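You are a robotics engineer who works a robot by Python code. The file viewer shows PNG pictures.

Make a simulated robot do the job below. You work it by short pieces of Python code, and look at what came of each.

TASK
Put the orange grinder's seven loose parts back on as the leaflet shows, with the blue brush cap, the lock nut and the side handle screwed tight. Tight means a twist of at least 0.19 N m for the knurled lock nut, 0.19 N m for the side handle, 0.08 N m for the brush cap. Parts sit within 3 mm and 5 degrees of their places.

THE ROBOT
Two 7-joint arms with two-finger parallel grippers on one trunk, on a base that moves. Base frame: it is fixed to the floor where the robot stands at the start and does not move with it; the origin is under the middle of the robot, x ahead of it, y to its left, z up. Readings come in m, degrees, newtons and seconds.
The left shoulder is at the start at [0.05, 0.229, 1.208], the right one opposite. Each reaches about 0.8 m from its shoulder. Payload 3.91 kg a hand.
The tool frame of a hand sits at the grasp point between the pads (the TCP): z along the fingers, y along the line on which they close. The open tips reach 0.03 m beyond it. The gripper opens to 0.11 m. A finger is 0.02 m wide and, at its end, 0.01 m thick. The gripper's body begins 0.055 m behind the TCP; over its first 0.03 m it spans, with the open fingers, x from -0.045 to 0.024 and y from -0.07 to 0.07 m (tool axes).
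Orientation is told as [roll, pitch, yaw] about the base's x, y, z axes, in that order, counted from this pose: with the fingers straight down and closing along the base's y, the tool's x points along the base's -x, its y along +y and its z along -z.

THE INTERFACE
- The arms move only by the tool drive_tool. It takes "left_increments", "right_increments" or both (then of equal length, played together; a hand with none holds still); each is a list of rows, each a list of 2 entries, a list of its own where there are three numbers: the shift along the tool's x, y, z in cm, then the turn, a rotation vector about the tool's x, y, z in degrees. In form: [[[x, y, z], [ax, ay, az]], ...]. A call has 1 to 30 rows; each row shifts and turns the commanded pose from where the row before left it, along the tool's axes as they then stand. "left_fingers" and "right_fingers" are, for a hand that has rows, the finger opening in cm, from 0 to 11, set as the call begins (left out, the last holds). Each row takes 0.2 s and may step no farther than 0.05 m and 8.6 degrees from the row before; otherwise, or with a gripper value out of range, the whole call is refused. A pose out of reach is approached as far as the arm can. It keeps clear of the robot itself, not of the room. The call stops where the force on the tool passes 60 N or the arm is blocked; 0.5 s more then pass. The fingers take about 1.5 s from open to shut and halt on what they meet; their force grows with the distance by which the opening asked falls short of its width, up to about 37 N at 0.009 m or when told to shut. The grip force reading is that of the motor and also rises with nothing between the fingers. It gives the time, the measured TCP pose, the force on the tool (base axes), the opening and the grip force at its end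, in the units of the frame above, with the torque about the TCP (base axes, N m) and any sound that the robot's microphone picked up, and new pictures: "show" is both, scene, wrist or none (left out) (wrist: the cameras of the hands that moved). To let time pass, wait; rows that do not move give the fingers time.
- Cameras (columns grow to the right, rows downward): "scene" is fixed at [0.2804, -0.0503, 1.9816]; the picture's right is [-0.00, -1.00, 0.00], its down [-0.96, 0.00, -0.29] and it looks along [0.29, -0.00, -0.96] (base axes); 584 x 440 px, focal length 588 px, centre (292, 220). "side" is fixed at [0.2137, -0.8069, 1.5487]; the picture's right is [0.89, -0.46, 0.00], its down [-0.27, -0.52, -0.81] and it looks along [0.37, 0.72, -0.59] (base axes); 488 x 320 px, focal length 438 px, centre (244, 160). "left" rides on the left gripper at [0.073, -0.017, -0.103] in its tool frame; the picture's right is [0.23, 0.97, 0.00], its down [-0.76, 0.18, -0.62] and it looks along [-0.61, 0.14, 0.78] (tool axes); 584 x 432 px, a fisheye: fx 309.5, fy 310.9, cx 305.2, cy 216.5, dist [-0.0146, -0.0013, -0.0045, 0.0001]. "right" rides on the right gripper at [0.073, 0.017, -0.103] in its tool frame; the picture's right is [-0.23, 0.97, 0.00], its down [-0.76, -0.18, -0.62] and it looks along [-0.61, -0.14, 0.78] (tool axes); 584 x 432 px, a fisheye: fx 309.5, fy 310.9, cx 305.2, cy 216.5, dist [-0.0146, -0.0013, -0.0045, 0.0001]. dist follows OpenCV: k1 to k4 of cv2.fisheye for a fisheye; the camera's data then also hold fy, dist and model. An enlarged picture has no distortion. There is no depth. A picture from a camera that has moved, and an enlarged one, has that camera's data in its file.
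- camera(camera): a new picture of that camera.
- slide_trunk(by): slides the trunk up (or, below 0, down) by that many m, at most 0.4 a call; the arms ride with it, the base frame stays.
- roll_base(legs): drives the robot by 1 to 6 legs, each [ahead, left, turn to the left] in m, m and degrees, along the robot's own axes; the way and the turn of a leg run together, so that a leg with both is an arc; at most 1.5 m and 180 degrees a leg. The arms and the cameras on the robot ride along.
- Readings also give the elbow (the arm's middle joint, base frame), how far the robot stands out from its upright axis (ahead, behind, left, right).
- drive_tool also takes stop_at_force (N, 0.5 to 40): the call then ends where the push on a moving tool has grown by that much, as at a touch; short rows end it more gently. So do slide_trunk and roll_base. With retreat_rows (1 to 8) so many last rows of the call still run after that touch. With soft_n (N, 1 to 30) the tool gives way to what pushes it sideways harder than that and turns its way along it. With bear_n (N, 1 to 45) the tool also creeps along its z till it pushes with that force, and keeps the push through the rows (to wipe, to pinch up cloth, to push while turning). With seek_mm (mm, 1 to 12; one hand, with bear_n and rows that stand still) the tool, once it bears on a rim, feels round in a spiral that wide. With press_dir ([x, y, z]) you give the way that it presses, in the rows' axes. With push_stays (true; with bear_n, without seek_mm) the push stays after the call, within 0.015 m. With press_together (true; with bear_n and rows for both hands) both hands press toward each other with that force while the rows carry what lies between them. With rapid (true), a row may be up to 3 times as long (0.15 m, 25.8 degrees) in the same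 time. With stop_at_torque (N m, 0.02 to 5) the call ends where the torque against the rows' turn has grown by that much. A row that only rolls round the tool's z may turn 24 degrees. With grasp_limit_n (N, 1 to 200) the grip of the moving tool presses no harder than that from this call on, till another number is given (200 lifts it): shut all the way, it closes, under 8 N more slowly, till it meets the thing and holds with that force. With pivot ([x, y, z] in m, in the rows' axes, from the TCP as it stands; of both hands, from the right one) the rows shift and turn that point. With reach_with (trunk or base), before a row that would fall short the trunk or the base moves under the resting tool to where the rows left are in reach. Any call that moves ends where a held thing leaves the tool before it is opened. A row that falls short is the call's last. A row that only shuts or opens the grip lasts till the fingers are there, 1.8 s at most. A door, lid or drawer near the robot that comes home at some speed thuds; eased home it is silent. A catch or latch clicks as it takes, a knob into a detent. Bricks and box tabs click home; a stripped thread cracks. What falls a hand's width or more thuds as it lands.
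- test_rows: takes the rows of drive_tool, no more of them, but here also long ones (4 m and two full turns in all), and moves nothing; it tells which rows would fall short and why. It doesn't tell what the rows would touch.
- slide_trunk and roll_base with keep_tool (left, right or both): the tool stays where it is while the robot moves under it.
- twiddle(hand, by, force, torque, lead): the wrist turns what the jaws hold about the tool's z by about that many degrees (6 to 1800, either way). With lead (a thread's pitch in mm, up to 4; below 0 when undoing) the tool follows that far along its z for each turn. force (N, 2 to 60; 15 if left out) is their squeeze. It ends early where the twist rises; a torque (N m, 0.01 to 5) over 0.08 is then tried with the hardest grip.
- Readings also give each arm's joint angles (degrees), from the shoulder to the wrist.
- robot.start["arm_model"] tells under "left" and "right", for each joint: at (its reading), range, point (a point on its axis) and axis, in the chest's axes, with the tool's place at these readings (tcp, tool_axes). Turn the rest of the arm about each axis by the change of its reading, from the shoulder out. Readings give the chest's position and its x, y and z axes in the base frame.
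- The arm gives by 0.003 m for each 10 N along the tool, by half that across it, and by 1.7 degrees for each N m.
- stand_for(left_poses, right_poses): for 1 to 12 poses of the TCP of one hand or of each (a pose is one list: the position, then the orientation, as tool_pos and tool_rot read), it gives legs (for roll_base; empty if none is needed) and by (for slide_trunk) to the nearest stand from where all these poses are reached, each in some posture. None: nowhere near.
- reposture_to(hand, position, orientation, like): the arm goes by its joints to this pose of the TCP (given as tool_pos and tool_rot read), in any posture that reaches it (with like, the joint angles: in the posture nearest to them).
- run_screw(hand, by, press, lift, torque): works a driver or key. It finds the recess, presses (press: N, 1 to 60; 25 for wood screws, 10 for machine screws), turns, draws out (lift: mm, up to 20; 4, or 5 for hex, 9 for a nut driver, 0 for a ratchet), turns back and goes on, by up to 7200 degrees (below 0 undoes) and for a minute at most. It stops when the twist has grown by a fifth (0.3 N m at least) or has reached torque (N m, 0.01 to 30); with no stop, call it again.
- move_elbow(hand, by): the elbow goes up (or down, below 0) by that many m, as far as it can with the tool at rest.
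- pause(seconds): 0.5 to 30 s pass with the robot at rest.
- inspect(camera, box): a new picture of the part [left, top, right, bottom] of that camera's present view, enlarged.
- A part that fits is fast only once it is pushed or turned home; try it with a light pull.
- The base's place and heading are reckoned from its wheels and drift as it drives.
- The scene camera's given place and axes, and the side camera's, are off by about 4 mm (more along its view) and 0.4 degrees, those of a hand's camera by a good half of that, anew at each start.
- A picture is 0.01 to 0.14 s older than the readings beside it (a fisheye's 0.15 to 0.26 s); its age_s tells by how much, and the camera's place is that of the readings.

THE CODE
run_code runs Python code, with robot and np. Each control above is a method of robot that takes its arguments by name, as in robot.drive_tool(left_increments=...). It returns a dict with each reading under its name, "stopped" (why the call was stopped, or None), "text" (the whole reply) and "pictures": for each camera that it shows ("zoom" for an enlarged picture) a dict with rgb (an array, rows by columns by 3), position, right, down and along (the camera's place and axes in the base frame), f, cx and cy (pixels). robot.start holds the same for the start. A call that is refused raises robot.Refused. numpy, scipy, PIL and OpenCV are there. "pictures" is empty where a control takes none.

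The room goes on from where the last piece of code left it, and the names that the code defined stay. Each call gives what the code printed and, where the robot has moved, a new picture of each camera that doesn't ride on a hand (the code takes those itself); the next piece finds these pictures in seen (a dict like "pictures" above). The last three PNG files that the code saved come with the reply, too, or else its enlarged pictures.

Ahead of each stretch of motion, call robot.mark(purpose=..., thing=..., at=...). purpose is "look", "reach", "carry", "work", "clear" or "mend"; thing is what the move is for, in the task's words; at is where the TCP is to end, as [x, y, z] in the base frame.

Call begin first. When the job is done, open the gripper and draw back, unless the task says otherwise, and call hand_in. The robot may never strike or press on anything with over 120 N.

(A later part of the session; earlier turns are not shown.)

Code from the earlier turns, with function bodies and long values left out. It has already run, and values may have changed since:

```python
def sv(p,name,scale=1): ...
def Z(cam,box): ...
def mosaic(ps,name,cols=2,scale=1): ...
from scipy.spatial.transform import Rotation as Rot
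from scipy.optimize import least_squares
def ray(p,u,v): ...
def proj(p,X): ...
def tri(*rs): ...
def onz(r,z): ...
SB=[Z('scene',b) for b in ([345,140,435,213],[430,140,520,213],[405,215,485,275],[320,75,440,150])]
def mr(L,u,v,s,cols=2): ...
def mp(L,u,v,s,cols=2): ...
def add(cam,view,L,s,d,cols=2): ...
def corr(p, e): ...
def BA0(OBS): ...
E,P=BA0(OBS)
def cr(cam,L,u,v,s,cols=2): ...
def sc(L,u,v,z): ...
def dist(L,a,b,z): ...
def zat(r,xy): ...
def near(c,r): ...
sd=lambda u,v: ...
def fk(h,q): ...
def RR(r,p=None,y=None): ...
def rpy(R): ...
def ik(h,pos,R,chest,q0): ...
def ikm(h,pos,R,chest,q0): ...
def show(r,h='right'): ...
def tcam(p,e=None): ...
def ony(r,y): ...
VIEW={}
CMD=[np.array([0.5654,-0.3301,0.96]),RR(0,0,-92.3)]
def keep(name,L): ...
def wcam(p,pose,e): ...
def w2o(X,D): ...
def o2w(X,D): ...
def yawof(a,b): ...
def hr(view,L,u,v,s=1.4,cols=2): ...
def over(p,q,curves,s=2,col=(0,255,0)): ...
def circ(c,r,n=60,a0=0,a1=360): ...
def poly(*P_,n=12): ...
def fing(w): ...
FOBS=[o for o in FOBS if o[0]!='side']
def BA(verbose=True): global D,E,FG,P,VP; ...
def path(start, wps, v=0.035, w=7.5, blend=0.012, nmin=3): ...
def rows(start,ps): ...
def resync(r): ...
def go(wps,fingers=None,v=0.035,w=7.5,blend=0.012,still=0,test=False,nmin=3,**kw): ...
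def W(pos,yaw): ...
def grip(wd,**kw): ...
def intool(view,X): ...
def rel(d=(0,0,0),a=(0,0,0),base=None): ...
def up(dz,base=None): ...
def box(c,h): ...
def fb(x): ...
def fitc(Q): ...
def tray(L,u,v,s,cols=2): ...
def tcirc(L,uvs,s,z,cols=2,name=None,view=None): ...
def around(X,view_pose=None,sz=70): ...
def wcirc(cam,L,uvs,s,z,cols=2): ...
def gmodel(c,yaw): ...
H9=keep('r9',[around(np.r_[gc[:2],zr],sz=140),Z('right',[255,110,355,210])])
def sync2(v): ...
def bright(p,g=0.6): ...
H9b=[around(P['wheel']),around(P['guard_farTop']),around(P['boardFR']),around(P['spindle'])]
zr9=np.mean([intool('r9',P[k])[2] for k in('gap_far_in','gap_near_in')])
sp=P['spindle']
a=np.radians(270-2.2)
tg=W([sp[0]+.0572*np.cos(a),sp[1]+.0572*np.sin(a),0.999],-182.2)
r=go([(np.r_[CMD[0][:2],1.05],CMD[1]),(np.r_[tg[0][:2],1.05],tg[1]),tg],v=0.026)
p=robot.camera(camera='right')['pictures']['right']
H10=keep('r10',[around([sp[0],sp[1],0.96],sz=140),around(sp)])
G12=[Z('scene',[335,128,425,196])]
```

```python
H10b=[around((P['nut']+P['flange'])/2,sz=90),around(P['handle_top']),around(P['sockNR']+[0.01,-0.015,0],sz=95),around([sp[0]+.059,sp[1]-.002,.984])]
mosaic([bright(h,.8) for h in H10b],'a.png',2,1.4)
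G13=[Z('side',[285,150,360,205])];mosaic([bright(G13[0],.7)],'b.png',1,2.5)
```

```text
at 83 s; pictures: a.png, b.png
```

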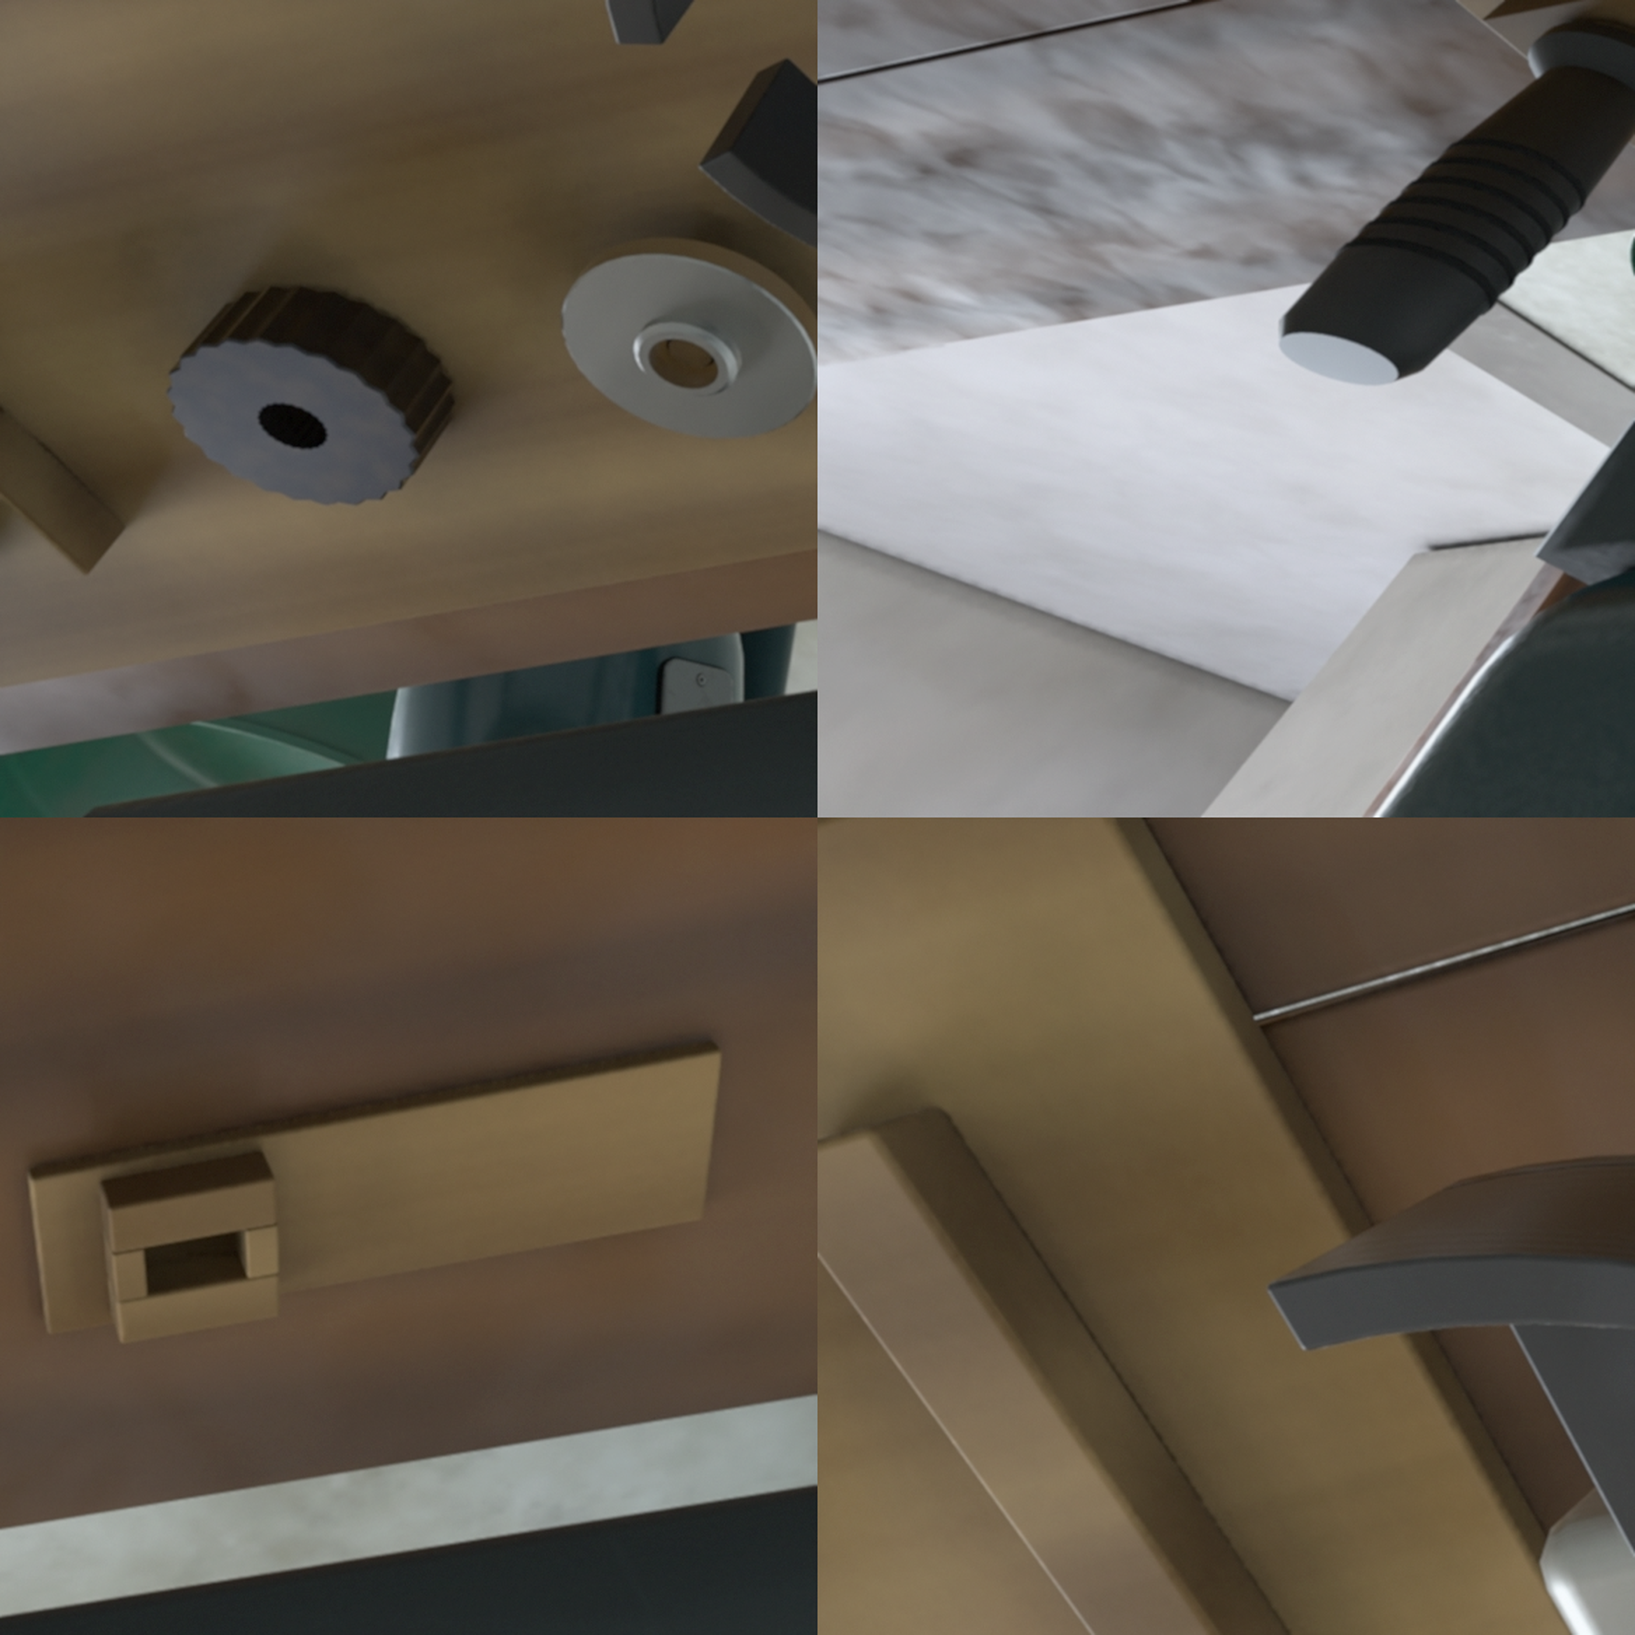

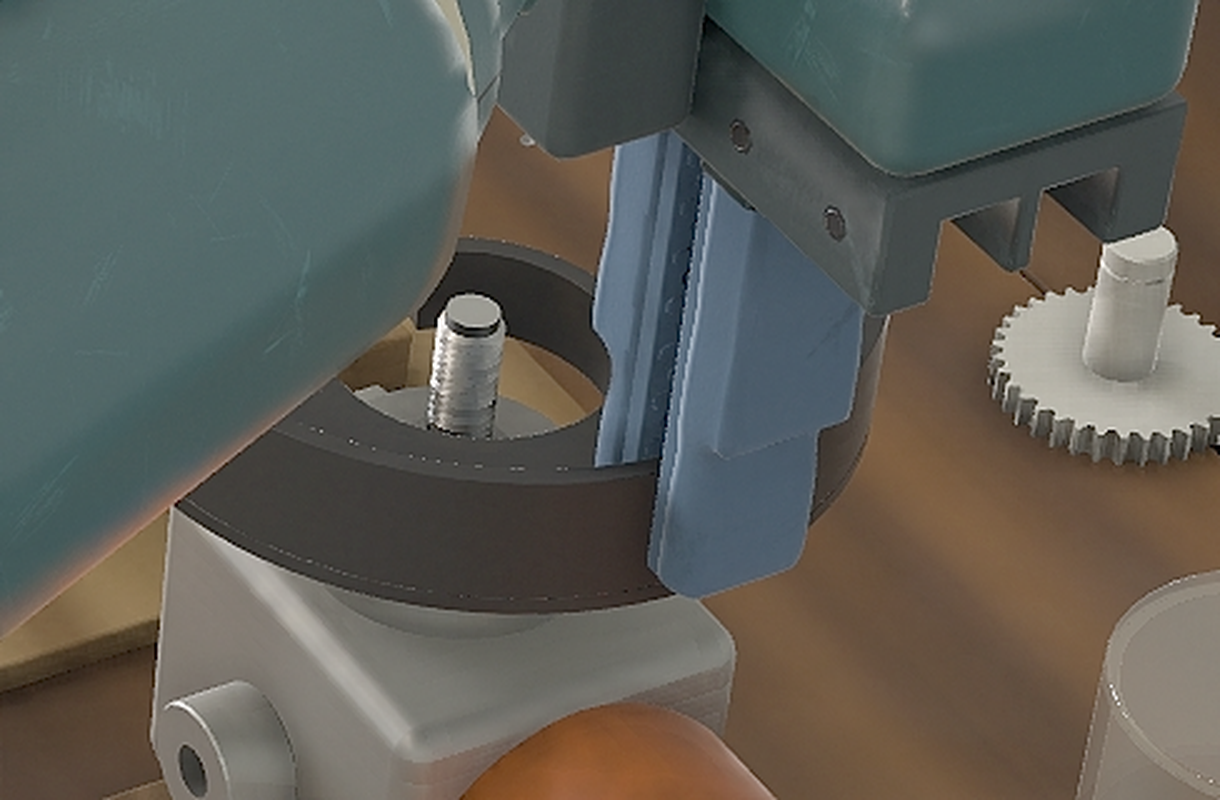

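```python
add('right','r10',H10b,1.4,{'nut':(293,426),'flange':(683,362),'handle_top':(1338.5,358),'hblockNR':(86,574),'trayFL':(28,1179),'trayFR':(721,1051),'trayNR':(704,1219),'trayNL':(48,1334),'sockNL':(121,1343),'sockNR':(277,1315)})
add('right','r10',H10,1.4,{'spindle':(1309,434),'keyF':(1031,153),'keyN':(1089,254)})
add('scene','s',SB,1.4,{'keyF':(173,205),'keyN':(171,234)})
tcirc(H10,[(1283,150),(1320,77),(1400,54),(1500,90),(1572,205),(1545,275),(1303,222)],1.4,0.053,name='spbase',view='r10')
BA()
gc=(P['guard_farTop']+P['guard_nearTop'])/2
t9,R9=VP['r9'];zr9=np.mean([intool('r9',P[k])[2] for k in('gap_far_in','gap_near_in')])
c9,r9=tcirc(H9,[(247,403),(299,488),(300,243),(400,215),(500,233),(600,297),(662,415),(500,571),(400,553),(241,340)],1.4,zr9)
g0=t9+R9@np.r_[c9,zr9];print(g0,gc)
GP={k:P[k]-g0 for k in('guard_farTop','guard_nearTop','guard_nearBot','gap_far_in','gap_near_in')}
pt_obs=[('guard_farTop',hr('r10',H10b,1267,1289)),('gap_far_in',hr('r10',H10,868,346)),('gap_near_in',hr('r10',H10,977,516)),
('guard_nearTop',cr('scene',G12,1223-817.6,1347-817.6,1.4,1)),('guard_nearBot',cr('scene',G12,1209-817.6,1385-817.6,1.4,1)),('gap_near_in',cr('scene',G12,1097-817.6,1131-817.6,1.4,1))]
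ring_obs=[hr('r10',H10,*uv) for uv in[(235,400),(293,304),(400,276),(520,303),(620,385),(661,490),(620,590),(1400,689),(1200,653)]]+[cr('scene',G12,u-817.6,v-817.6,1.4,1) for u,v in[(1205,1006),(1317,1110),(1210,1214),(1285,1040),(1130,1037)]]+[cr('side',G13,u,v,2.5,1) for u,v in[(470,252),(560,276),(480,440),(380,412),(580,420)]]
def fg(x):
    R=Rot.from_rotvec(x[3:]).as_matrix();res=[]
    for k,(o,d) in pt_obs: res+=list(np.cross(x[:3]+R@GP[k]-o,d)*1000)
    for o,d in ring_obs:
        q=onz((R.T@(o-x[:3]),R.T@d),0);res.append((np.linalg.norm(q)-r9)*1000)
    return res
s=least_squares(fg,[.694,-.214,.965,0,0,0],x_scale=1e-3);print(s.x[:3],np.degrees(s.x[3:]),np.round(s.fun,2))
print(P['spindle'],P['spbase'],P['keyF'],P['keyN']);print(intool('r10',s.x[:3]),intool('r10',P['spindle']),intool('r10',P['spbase']))
gm=(GP['gap_far_in']+GP['gap_near_in'])/2;print('gap dir',np.degrees(np.arctan2(gm[1],gm[0]))+np.degrees(s.x[5]));km=(P['keyF']+P['keyN'])/2-P['spindle'];print('key dir',np.degrees(np.arctan2(km[1],km[0])))
```

```text
centre [ -1.4221 -55.6188] r 8.314288848078984 err [-0.05  0.14  0.09 -0.2  -0.01  0.11 -0.09]
res ['bolt2', 'right', 'r1'] [ 3.0921 -0.9477]
res ['side', 'r1'] [ 1.0081 -2.4449]
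res ['side', 'r1'] [2.4258 0.7551]
rms 0.7478543371120989 nfev 5 D [1.6576 1.543  0.0052] FG [0.0098 0.0275 0.0009]
right cam [ 1.6319  0.8571 -0.9372] [-0.0899  0.0462  0.1293]
r7 [ 0.6852 -0.4272  0.977 ] [ -0.0091   0.0349 -32.2116] minus cmd [-1.6086 -2.2529  0.1199]
r8 [ 0.6854 -0.4285  0.9741] [ -0.0157   0.0666 -32.1669] minus cmd [-2.9317 -2.3633  0.4022]
r9 [ 0.7248 -0.1177  0.9057] [ -0.2169  -0.1104 177.8907] minus cmd [-4.5685 -2.3693 -0.842 ]
r10 [ 0.6933 -0.2697  1.0007] [  0.0037  -0.1289 177.8737] minus cmd [-0.1221 -0.1242  1.6519]
centre [  2.4593 -57.5939] r 22.65582838138284 err [-0.03  0.13  0.03  0.03  0.03  0.   -0.02 -0.07  0.05 -0.15]
[ 0.7293 -0.0601  0.8711] [ 0.7298 -0.0602  0.8915]
[ 0.6948 -0.2124  0.9666] [ 0.4857 -0.0077  0.231 ] [ 0.52 -0.47 -0.36  0.42 -0.12 -0.28  0.25 -0.15 -0.25  0.1   0.5  -0.04  0.25  0.29  0.04  0.08 -0.05  0.04  0.33  0.55  0.29  0.19 -0.15  0.1   0.6   0.43
  0.27  0.16  0.11  0.16  0.2  -0.97 -0.41  0.16  0.32 -0.42  0.53]
[ 0.6938 -0.214   0.9734] [ 0.6937 -0.214   0.9474] [ 0.6981 -0.187   0.9385] [ 0.6908 -0.1866  0.9385]
[-0.0006 -0.0573  0.034 ] [-0.0016 -0.0557  0.0272] [-0.0016 -0.0556  0.0533]
gap dir 87.72993558015257
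key dir 88.50275162474769
at 83 s; pictures: none, as the robot has not moved
```

```python
r=go([rel([-0.001,0.0017,0.004]),rel([-0.001,0.0017,0.029])],v=0.004,blend=0.001,stop_at_force=5)
H11=keep('r11',[around([sp[0],sp[1],0.945],sz=140)]);
if r['stopped']: sync2('r11')
G14=[Z('scene',[335,128,425,196]),Z('side',[285,150,360,205])]
mosaic([bright(h,.7) for h in H11+G14],'a.png',2,1.4)
```

```text
t 85.0 stopped: stopped in row 10 (right hand): the force on the tool changed by as much as was asked; the commanded pose now lies on the row's line, as far along as the tool got
   tool_pos [0.6927, -0.2697, 0.9783]   tool_rot [-0.1, -0.1, 178.0]   wrist_force [-0.1, -1.1, 0.5]   wrist_torque [-0.02, -0.01, -0.01]   gripper_width 0.0037   grip_force 37.0   joint angles [67.0, 72.2, -69.5, 103.7, -96.9, 90.2, 32.6]   elbow [0.4267, -0.4065, 1.1674]  chest [0.2656, 0.1121, 1.2069]
  >> ["right joints allow a turn about the tool's z of: [140.0, -200.0]", "stopped in row 10 (right hand): the force on the tool changed by as much as was asked; the commanded pose now lies on the row's line, as far along as the tool got"]
   read-cmd mm [0.3049 1.5366 8.3   ]
r11 cmd [ 0.6927 -0.2697  0.9783] [ -0.1  -0.1 178. ] by cam [ 0.6927 -0.2702  0.9775] [ -0.069   -0.1443 177.9438]
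at 85 s; pictures: scene, side, a.png
```

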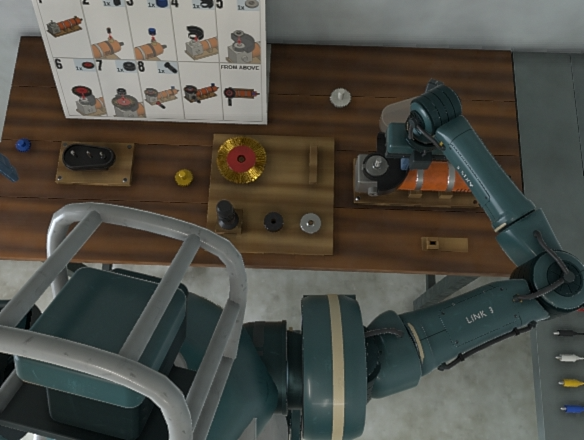

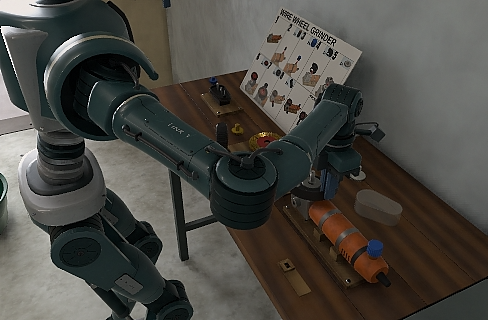

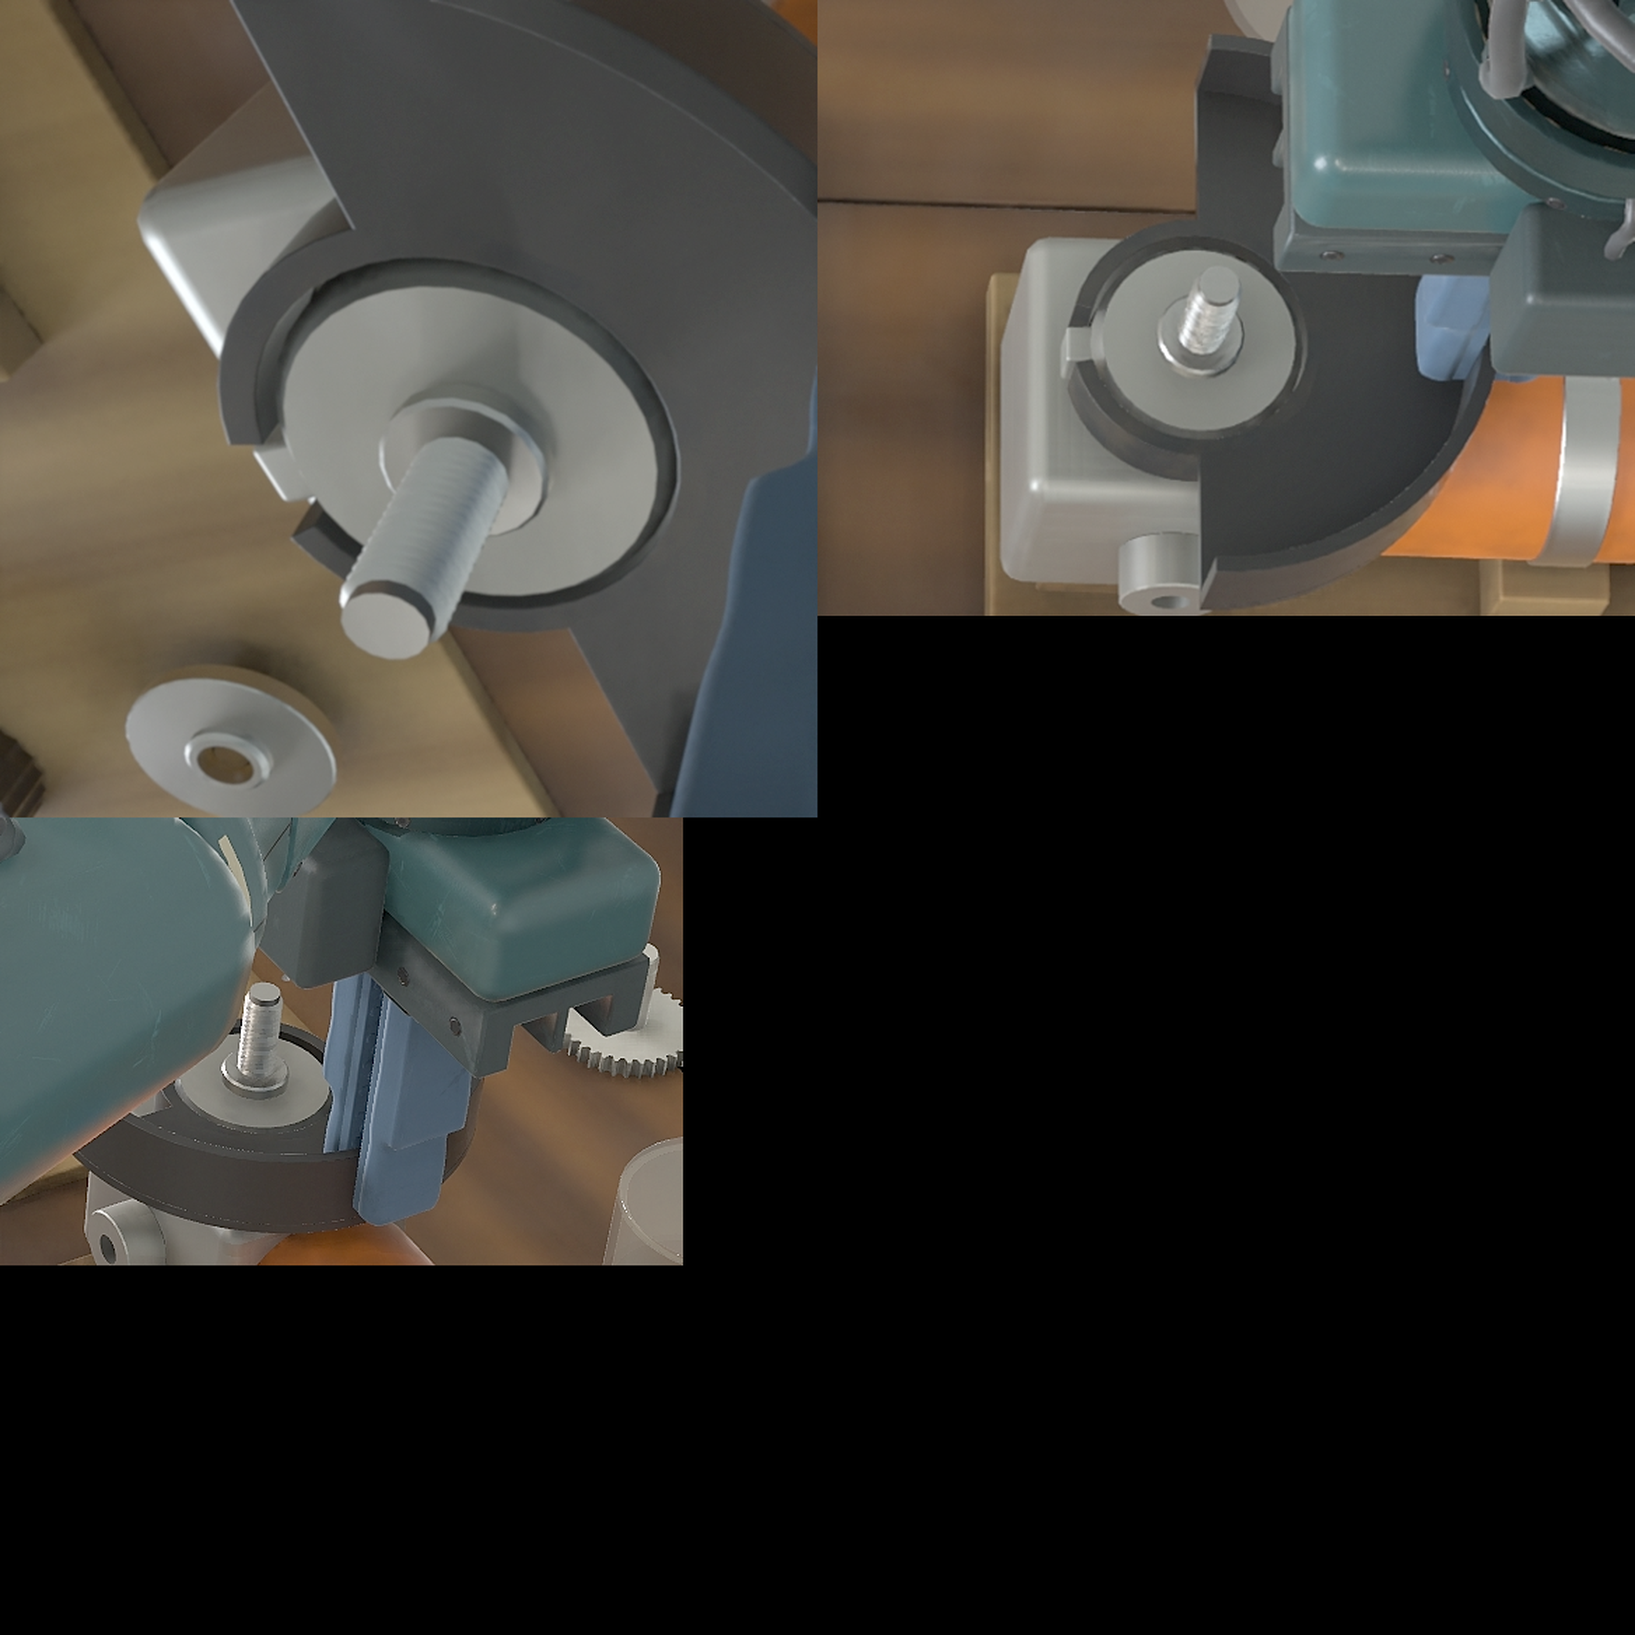

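```python
robot.mark(purpose='clear',thing='guard',at=list(up(0.04)[0]))
r=grip(2.0)
tg=W([P['flange'][0],P['flange'][1],0.8915],-92.2)
robot.mark(purpose='reach',thing='inner flange',at=list(tg[0]))
r=go([up(0.052),(np.r_[tg[0][:2],1.01],tg[1]),up(0.035,tg),tg],fingers=5.6,v=0.03)
p=robot.camera(camera='right')['pictures']['right']
H12=keep('r12',[Z('right',[240,100,370,230]),around(P['nut'],sz=110)]);sync2('r12')
G15=[Z('scene',[335,128,435,203]),Z('side',[285,150,360,205])]
mosaic([bright(h,.7) for h in H12+G15],'a.png',2,1.4)
```

```text
t 85.5 stopped: None
   tool_pos [0.6927, -0.2697, 0.9782]   tool_rot [-0.1, -0.1, 178.0]   wrist_force [0.3, 1.0, -0.5]   wrist_torque [0.01, 0.03, -0.01]   gripper_width 0.0197   grip_force 0.1   joint angles [67.0, 72.2, -69.5, 103.7, -96.9, 90.2, 32.6]   elbow [0.4267, -0.4027, 1.1694]  chest [0.2657, 0.1121, 1.2069]
  >> ["right joints allow a turn about the tool's z of: [140.0, -200.0]"]
t 89.9 stopped: None
   tool_pos [0.604, -0.0883, 0.8908]   tool_rot [0.1, -0.3, -92.2]   wrist_force [0.3, 0.6, 0.3]   wrist_torque [0.0, -0.01, 0.01]   gripper_width 0.0557   grip_force 0.1   joint angles [57.3, 55.7, -80.1, 125.4, -115.0, 86.5, -18.5]   elbow [0.4822, -0.357, 1.1083]  chest [0.2657, 0.1121, 1.2074]
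  >> ["right joints allow a turn about the tool's z of: [210.0, -160.0]"]
   read-cmd mm [-1.1472  0.5651 -0.7   ]
r12 cmd [ 0.6051 -0.0889  0.8915] [  0.       0.     -92.1948] by cam [ 0.6041 -0.0897  0.8903] [  0.1686  -0.1128 -92.3363]
at 90 s; pictures: scene, side, a.png
```

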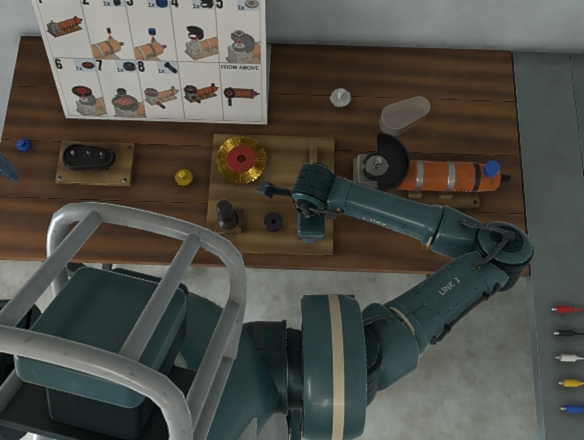

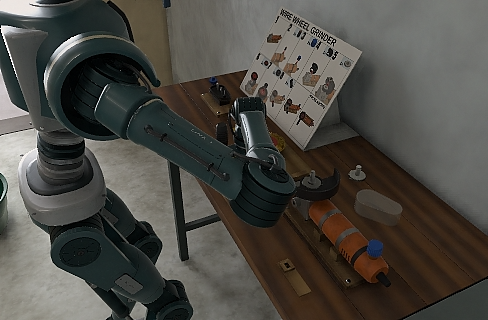

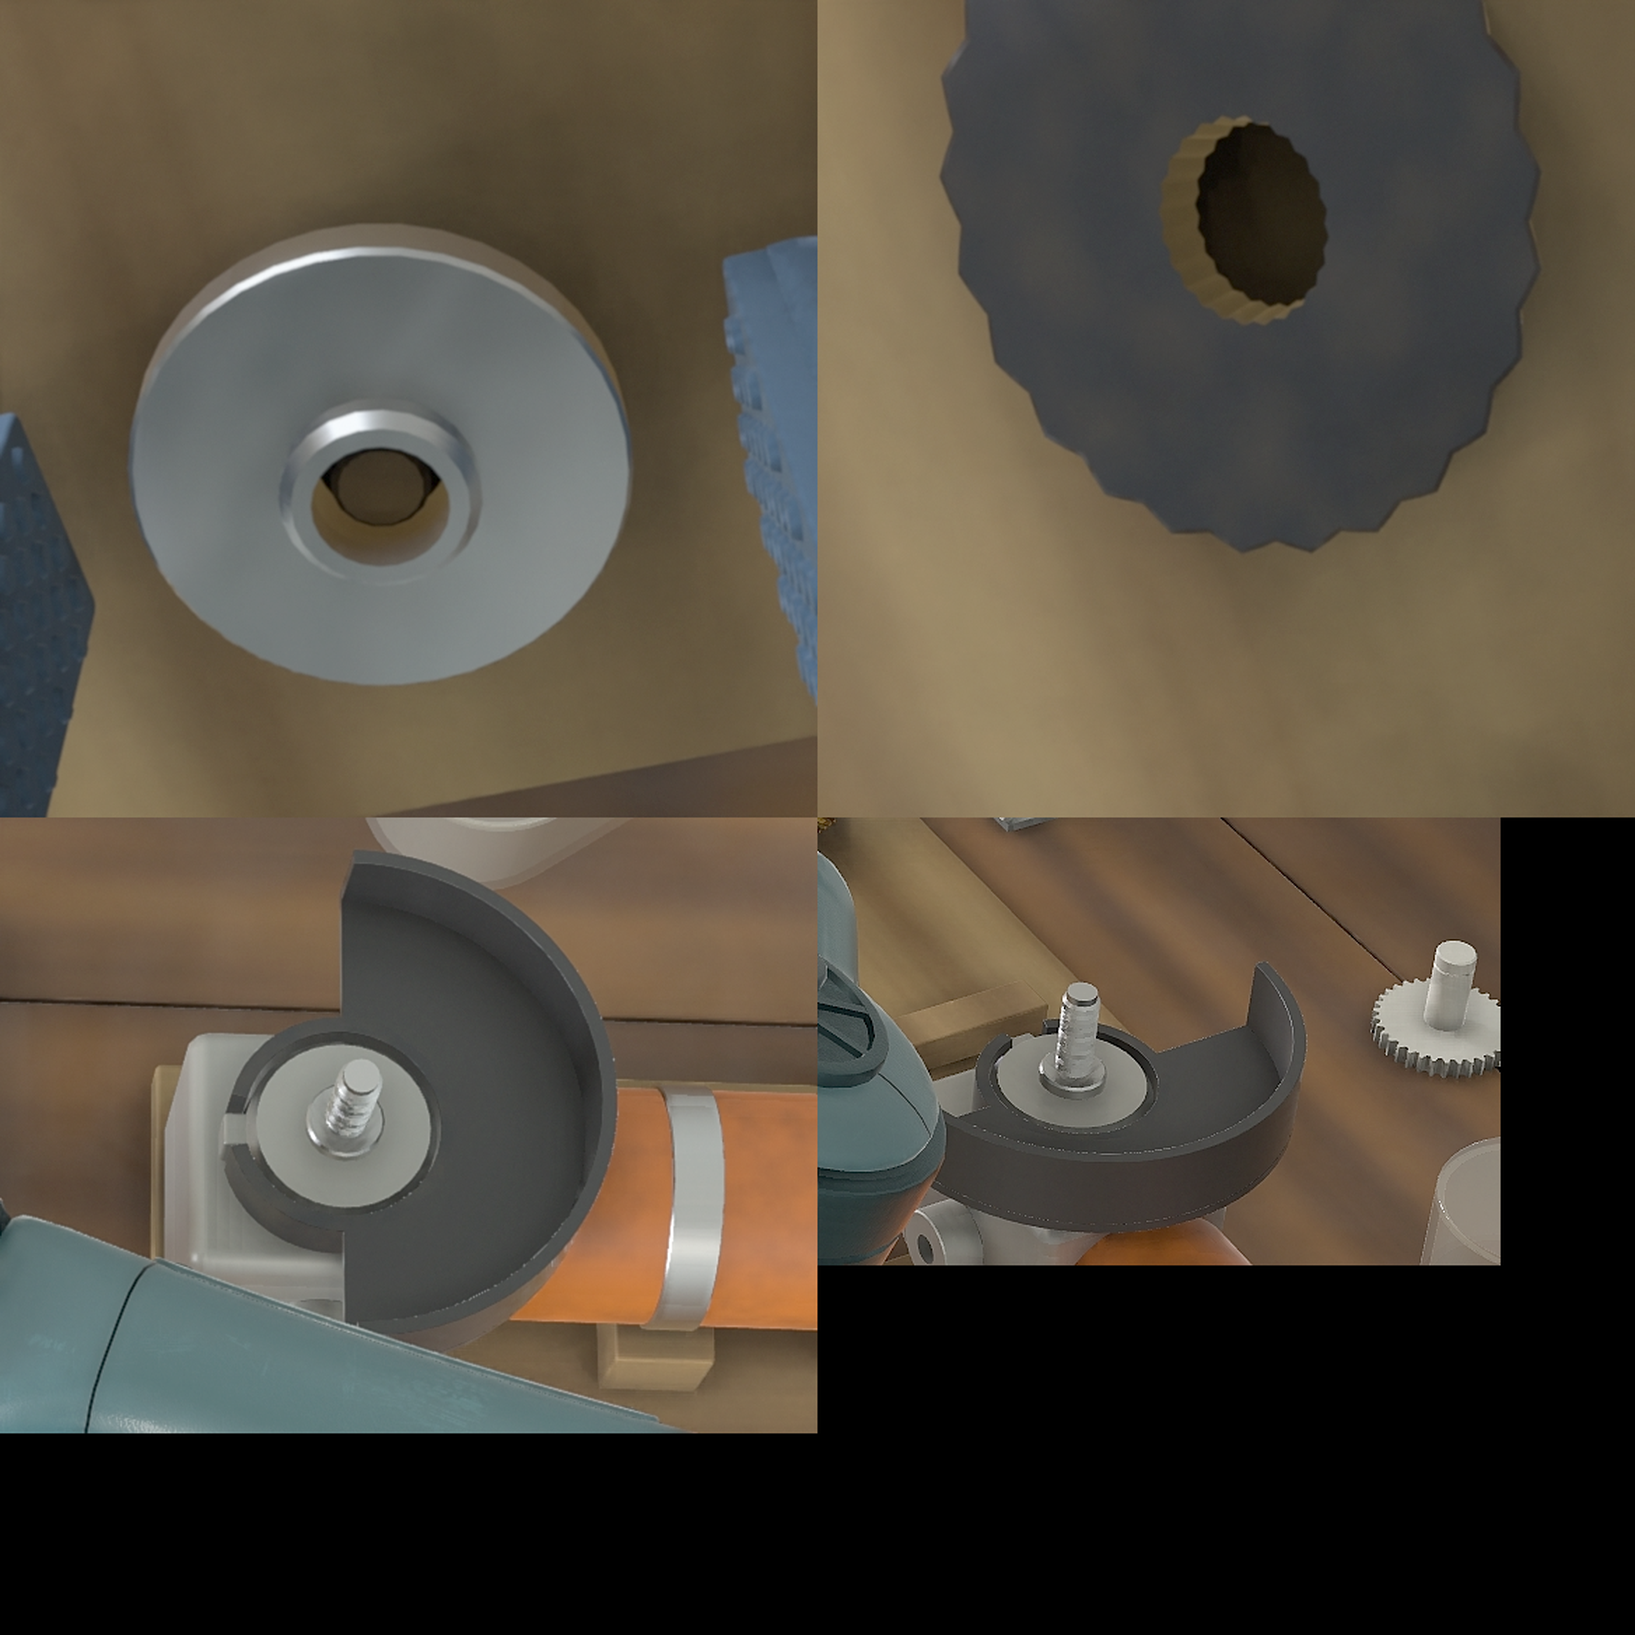

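```python
add('right','r12',H12,1.4,{'flange':(380.5,506),'nut':(1244,221)})
FOBS.append(('right','r12')+mp(H12,722,258,1.4)+(1,.02785));FOBS.append(('right','r12')+mp(H12,16,412,1.4)+(1,-.02785))
def add4(cam,view,p,s,d,off):
    add(cam,view,[p],s,{k:(u-off[0]*584*s,v-off[1]*584*s) for k,(u,v) in d.items()},cols=1)
add4('scene','s',G15[0],1.4,{'g2far':(354,850),'g2farIn':(353,863),'g2ringF':(342,1018),'g2ringN':(343,1232),'g2gapFi':(246,1102),'g2gapFo':(231,1098)},(0,1))
add4('side','d',G15[1],1.4,{'g2far':(1265,961),'g2farIn':(1256,964),'g2ringF':(1158,1053),'g2ringN':(990,1107),'g2gapFo':(1043,1022)},(1,1))
BA()
for k in('flange','nut','g2far','g2farIn','g2ringF','g2ringN','g2gapFo'): print(k,P[k],intool('r12',P[k]))
M=gmodel([P['spindle'][0],P['spindle'][1],0.9425],-2.2)
mosaic([over(G15[0],corr(G15[0],E['scene']),M[:4],1.6),over(G15[1],corr(G15[1],E['side']),M[:4],1.9)],'a.png')
```

```text
res ['bolt2', 'right', 'r1'] [ 3.1471 -0.9585]
res ['side', 'r1'] [ 1.131  -2.3762]
rms 0.7497130185044475 nfev 5 D [1.3745 1.2729 0.049 ] FG [0.0098 0.0276 0.0009]
right cam [ 1.56    0.7695 -0.7968] [-0.0841  0.0806  0.0995]
r8 [ 0.6854 -0.4282  0.9742] [ -0.0159   0.073  -32.2079] minus cmd [-2.8639 -2.104   0.4568]
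r9 [ 0.7249 -0.1173  0.9057] [ -0.2216  -0.1205 177.8638] minus cmd [-4.4508 -2.0039 -0.8162]
r10 [ 0.6934 -0.2694  1.0007] [ -0.0034  -0.1346 177.8376] minus cmd [-0.0521  0.147   1.669 ]
r12 [ 0.6038 -0.0902  0.8903] [  0.1424  -0.2052 -92.31  ] minus cmd [-1.3897 -1.3517 -1.2136]
flange [ 0.6034 -0.0901  0.8724] [ 0.0002 -0.0004  0.0179]
nut [ 0.6068 -0.0177  0.8704] [0.0727 0.     0.0196]
g2far [ 0.7531 -0.2162  0.9647] [-0.1201  0.1545 -0.0736]
g2farIn [ 0.7501 -0.2159  0.9645] [-0.12    0.1515 -0.0734]
g2ringF [ 0.7208 -0.215   0.9436] [-0.1202  0.1221 -0.0526]
g2ringN [ 0.6679 -0.2129  0.9433] [-0.1202  0.0692 -0.0524]
g2gapFo [ 0.7012 -0.1886  0.9429] [-0.0946  0.1015 -0.0521]
at 90 s; pictures: a.png
```

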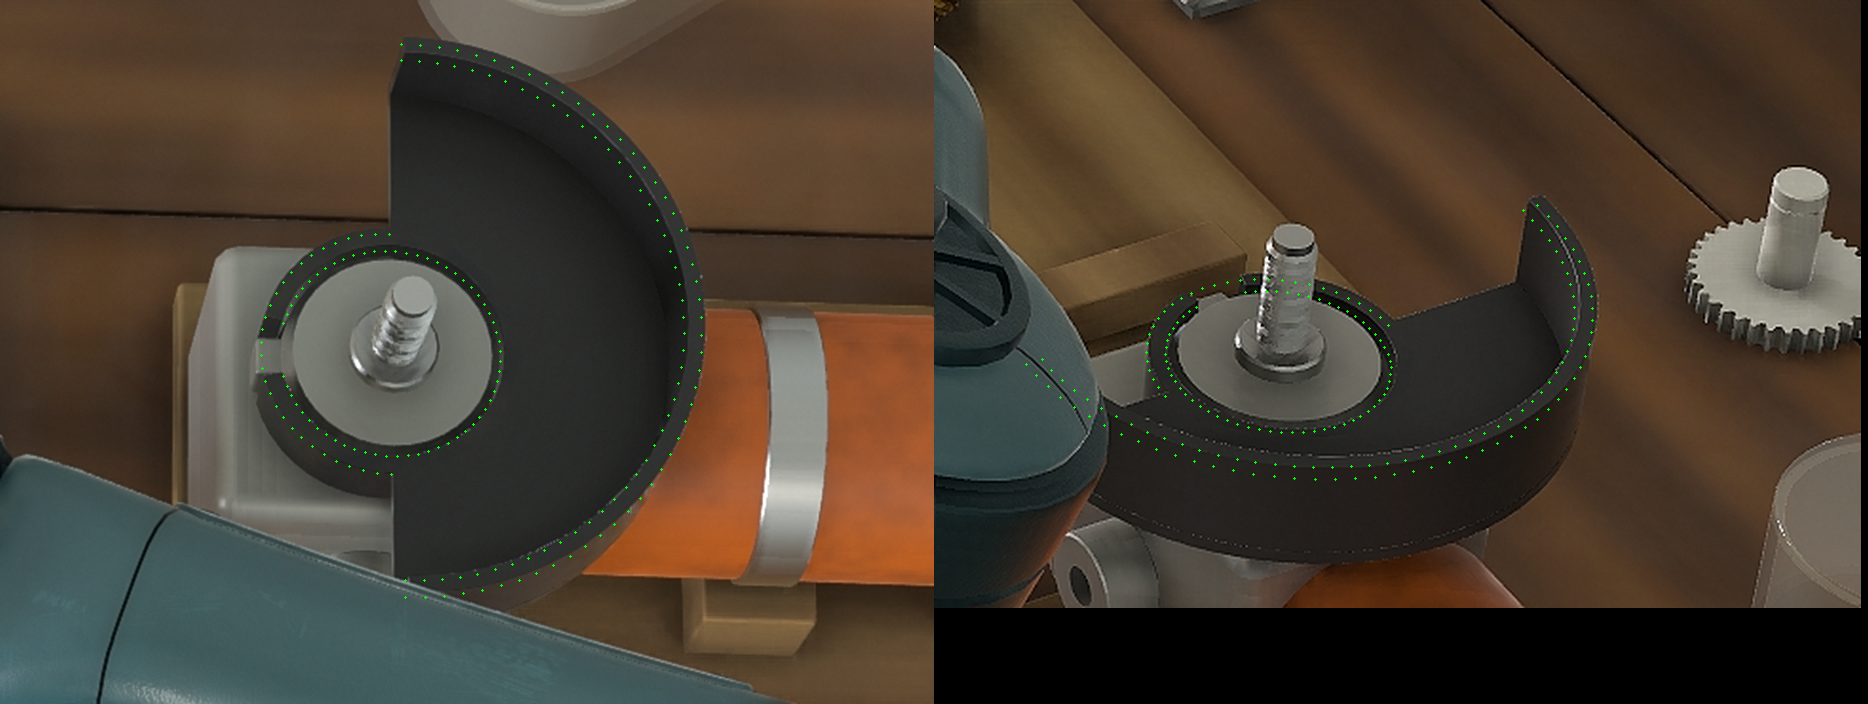

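```python
r=go([rel([0.0002,-0.0004,0.0003])],fingers=0,grasp_limit_n=20,nmin=1,still=4)
assert 0.034<r['right_gripper_width']<0.044
sp=P['spindle']
tg=W([sp[0],sp[1],1.008],-92.2)
robot.mark(purpose='carry',thing='inner flange',at=list(up(-0.034,tg)[0]))
r=go([up(0.06),(np.r_[CMD[0][:2]+[0.015,-0.02],1.025],tg[1]),up(0.017,tg),tg],v=0.028)
p=robot.camera(camera='right')['pictures']['right']
H13=keep('r13',[Z('right',[240,80,380,220]),around(P['g2far'])])
G16=[Z('scene',[335,128,435,203]),Z('side',[285,150,360,205])]
mosaic([bright(h,.7) for h in H13+G16],'a.png',2,1.4);sv(bright(p,.7),'b.png',1.5)
```

```text
t 92.3 stopped: None
   tool_pos [0.6051, -0.0878, 0.8886]   tool_rot [0.1, -0.3, -92.2]   wrist_force [0.6, 0.2, -0.6]   wrist_torque [-0.03, 0.0, 0.01]   gripper_width 0.0394   grip_force 17.5   joint angles [57.3, 55.7, -80.0, 125.3, -115.0, 86.5, -18.6]   elbow [0.4806, -0.3597, 1.1081]  chest [0.2657, 0.1121, 1.2074]
  >> ["right joints allow a turn about the tool's z of: [210.0, -160.0]"]
   read-cmd mm [ 1.4257  0.9695 -1.6448]
t 95.3 stopped: None
   tool_pos [0.6967, -0.212, 1.0075]   tool_rot [0.0, -0.1, -92.2]   wrist_force [-0.1, 0.0, -1.5]   wrist_torque [-0.02, 0.0, 0.02]   gripper_width 0.0394   grip_force 17.1   joint angles [70.9, 65.8, -68.2, 107.9, -96.1, 96.4, -47.2]   elbow [0.4574, -0.3889, 1.1671]  chest [0.2657, 0.1121, 1.2064]
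  >> ["right joints allow a turn about the tool's z of: [220.0, -120.0]"]
   read-cmd mm [ 1.4922  0.4347 -0.5   ]
r13 cmd [ 0.6952 -0.2124  1.008 ] [  0.      0.    -92.151] by cam [ 0.6973 -0.2131  1.0079] [ -0.0144  -0.0238 -92.2078]
at 95 s; pictures: scene, side, a.png, b.png
```

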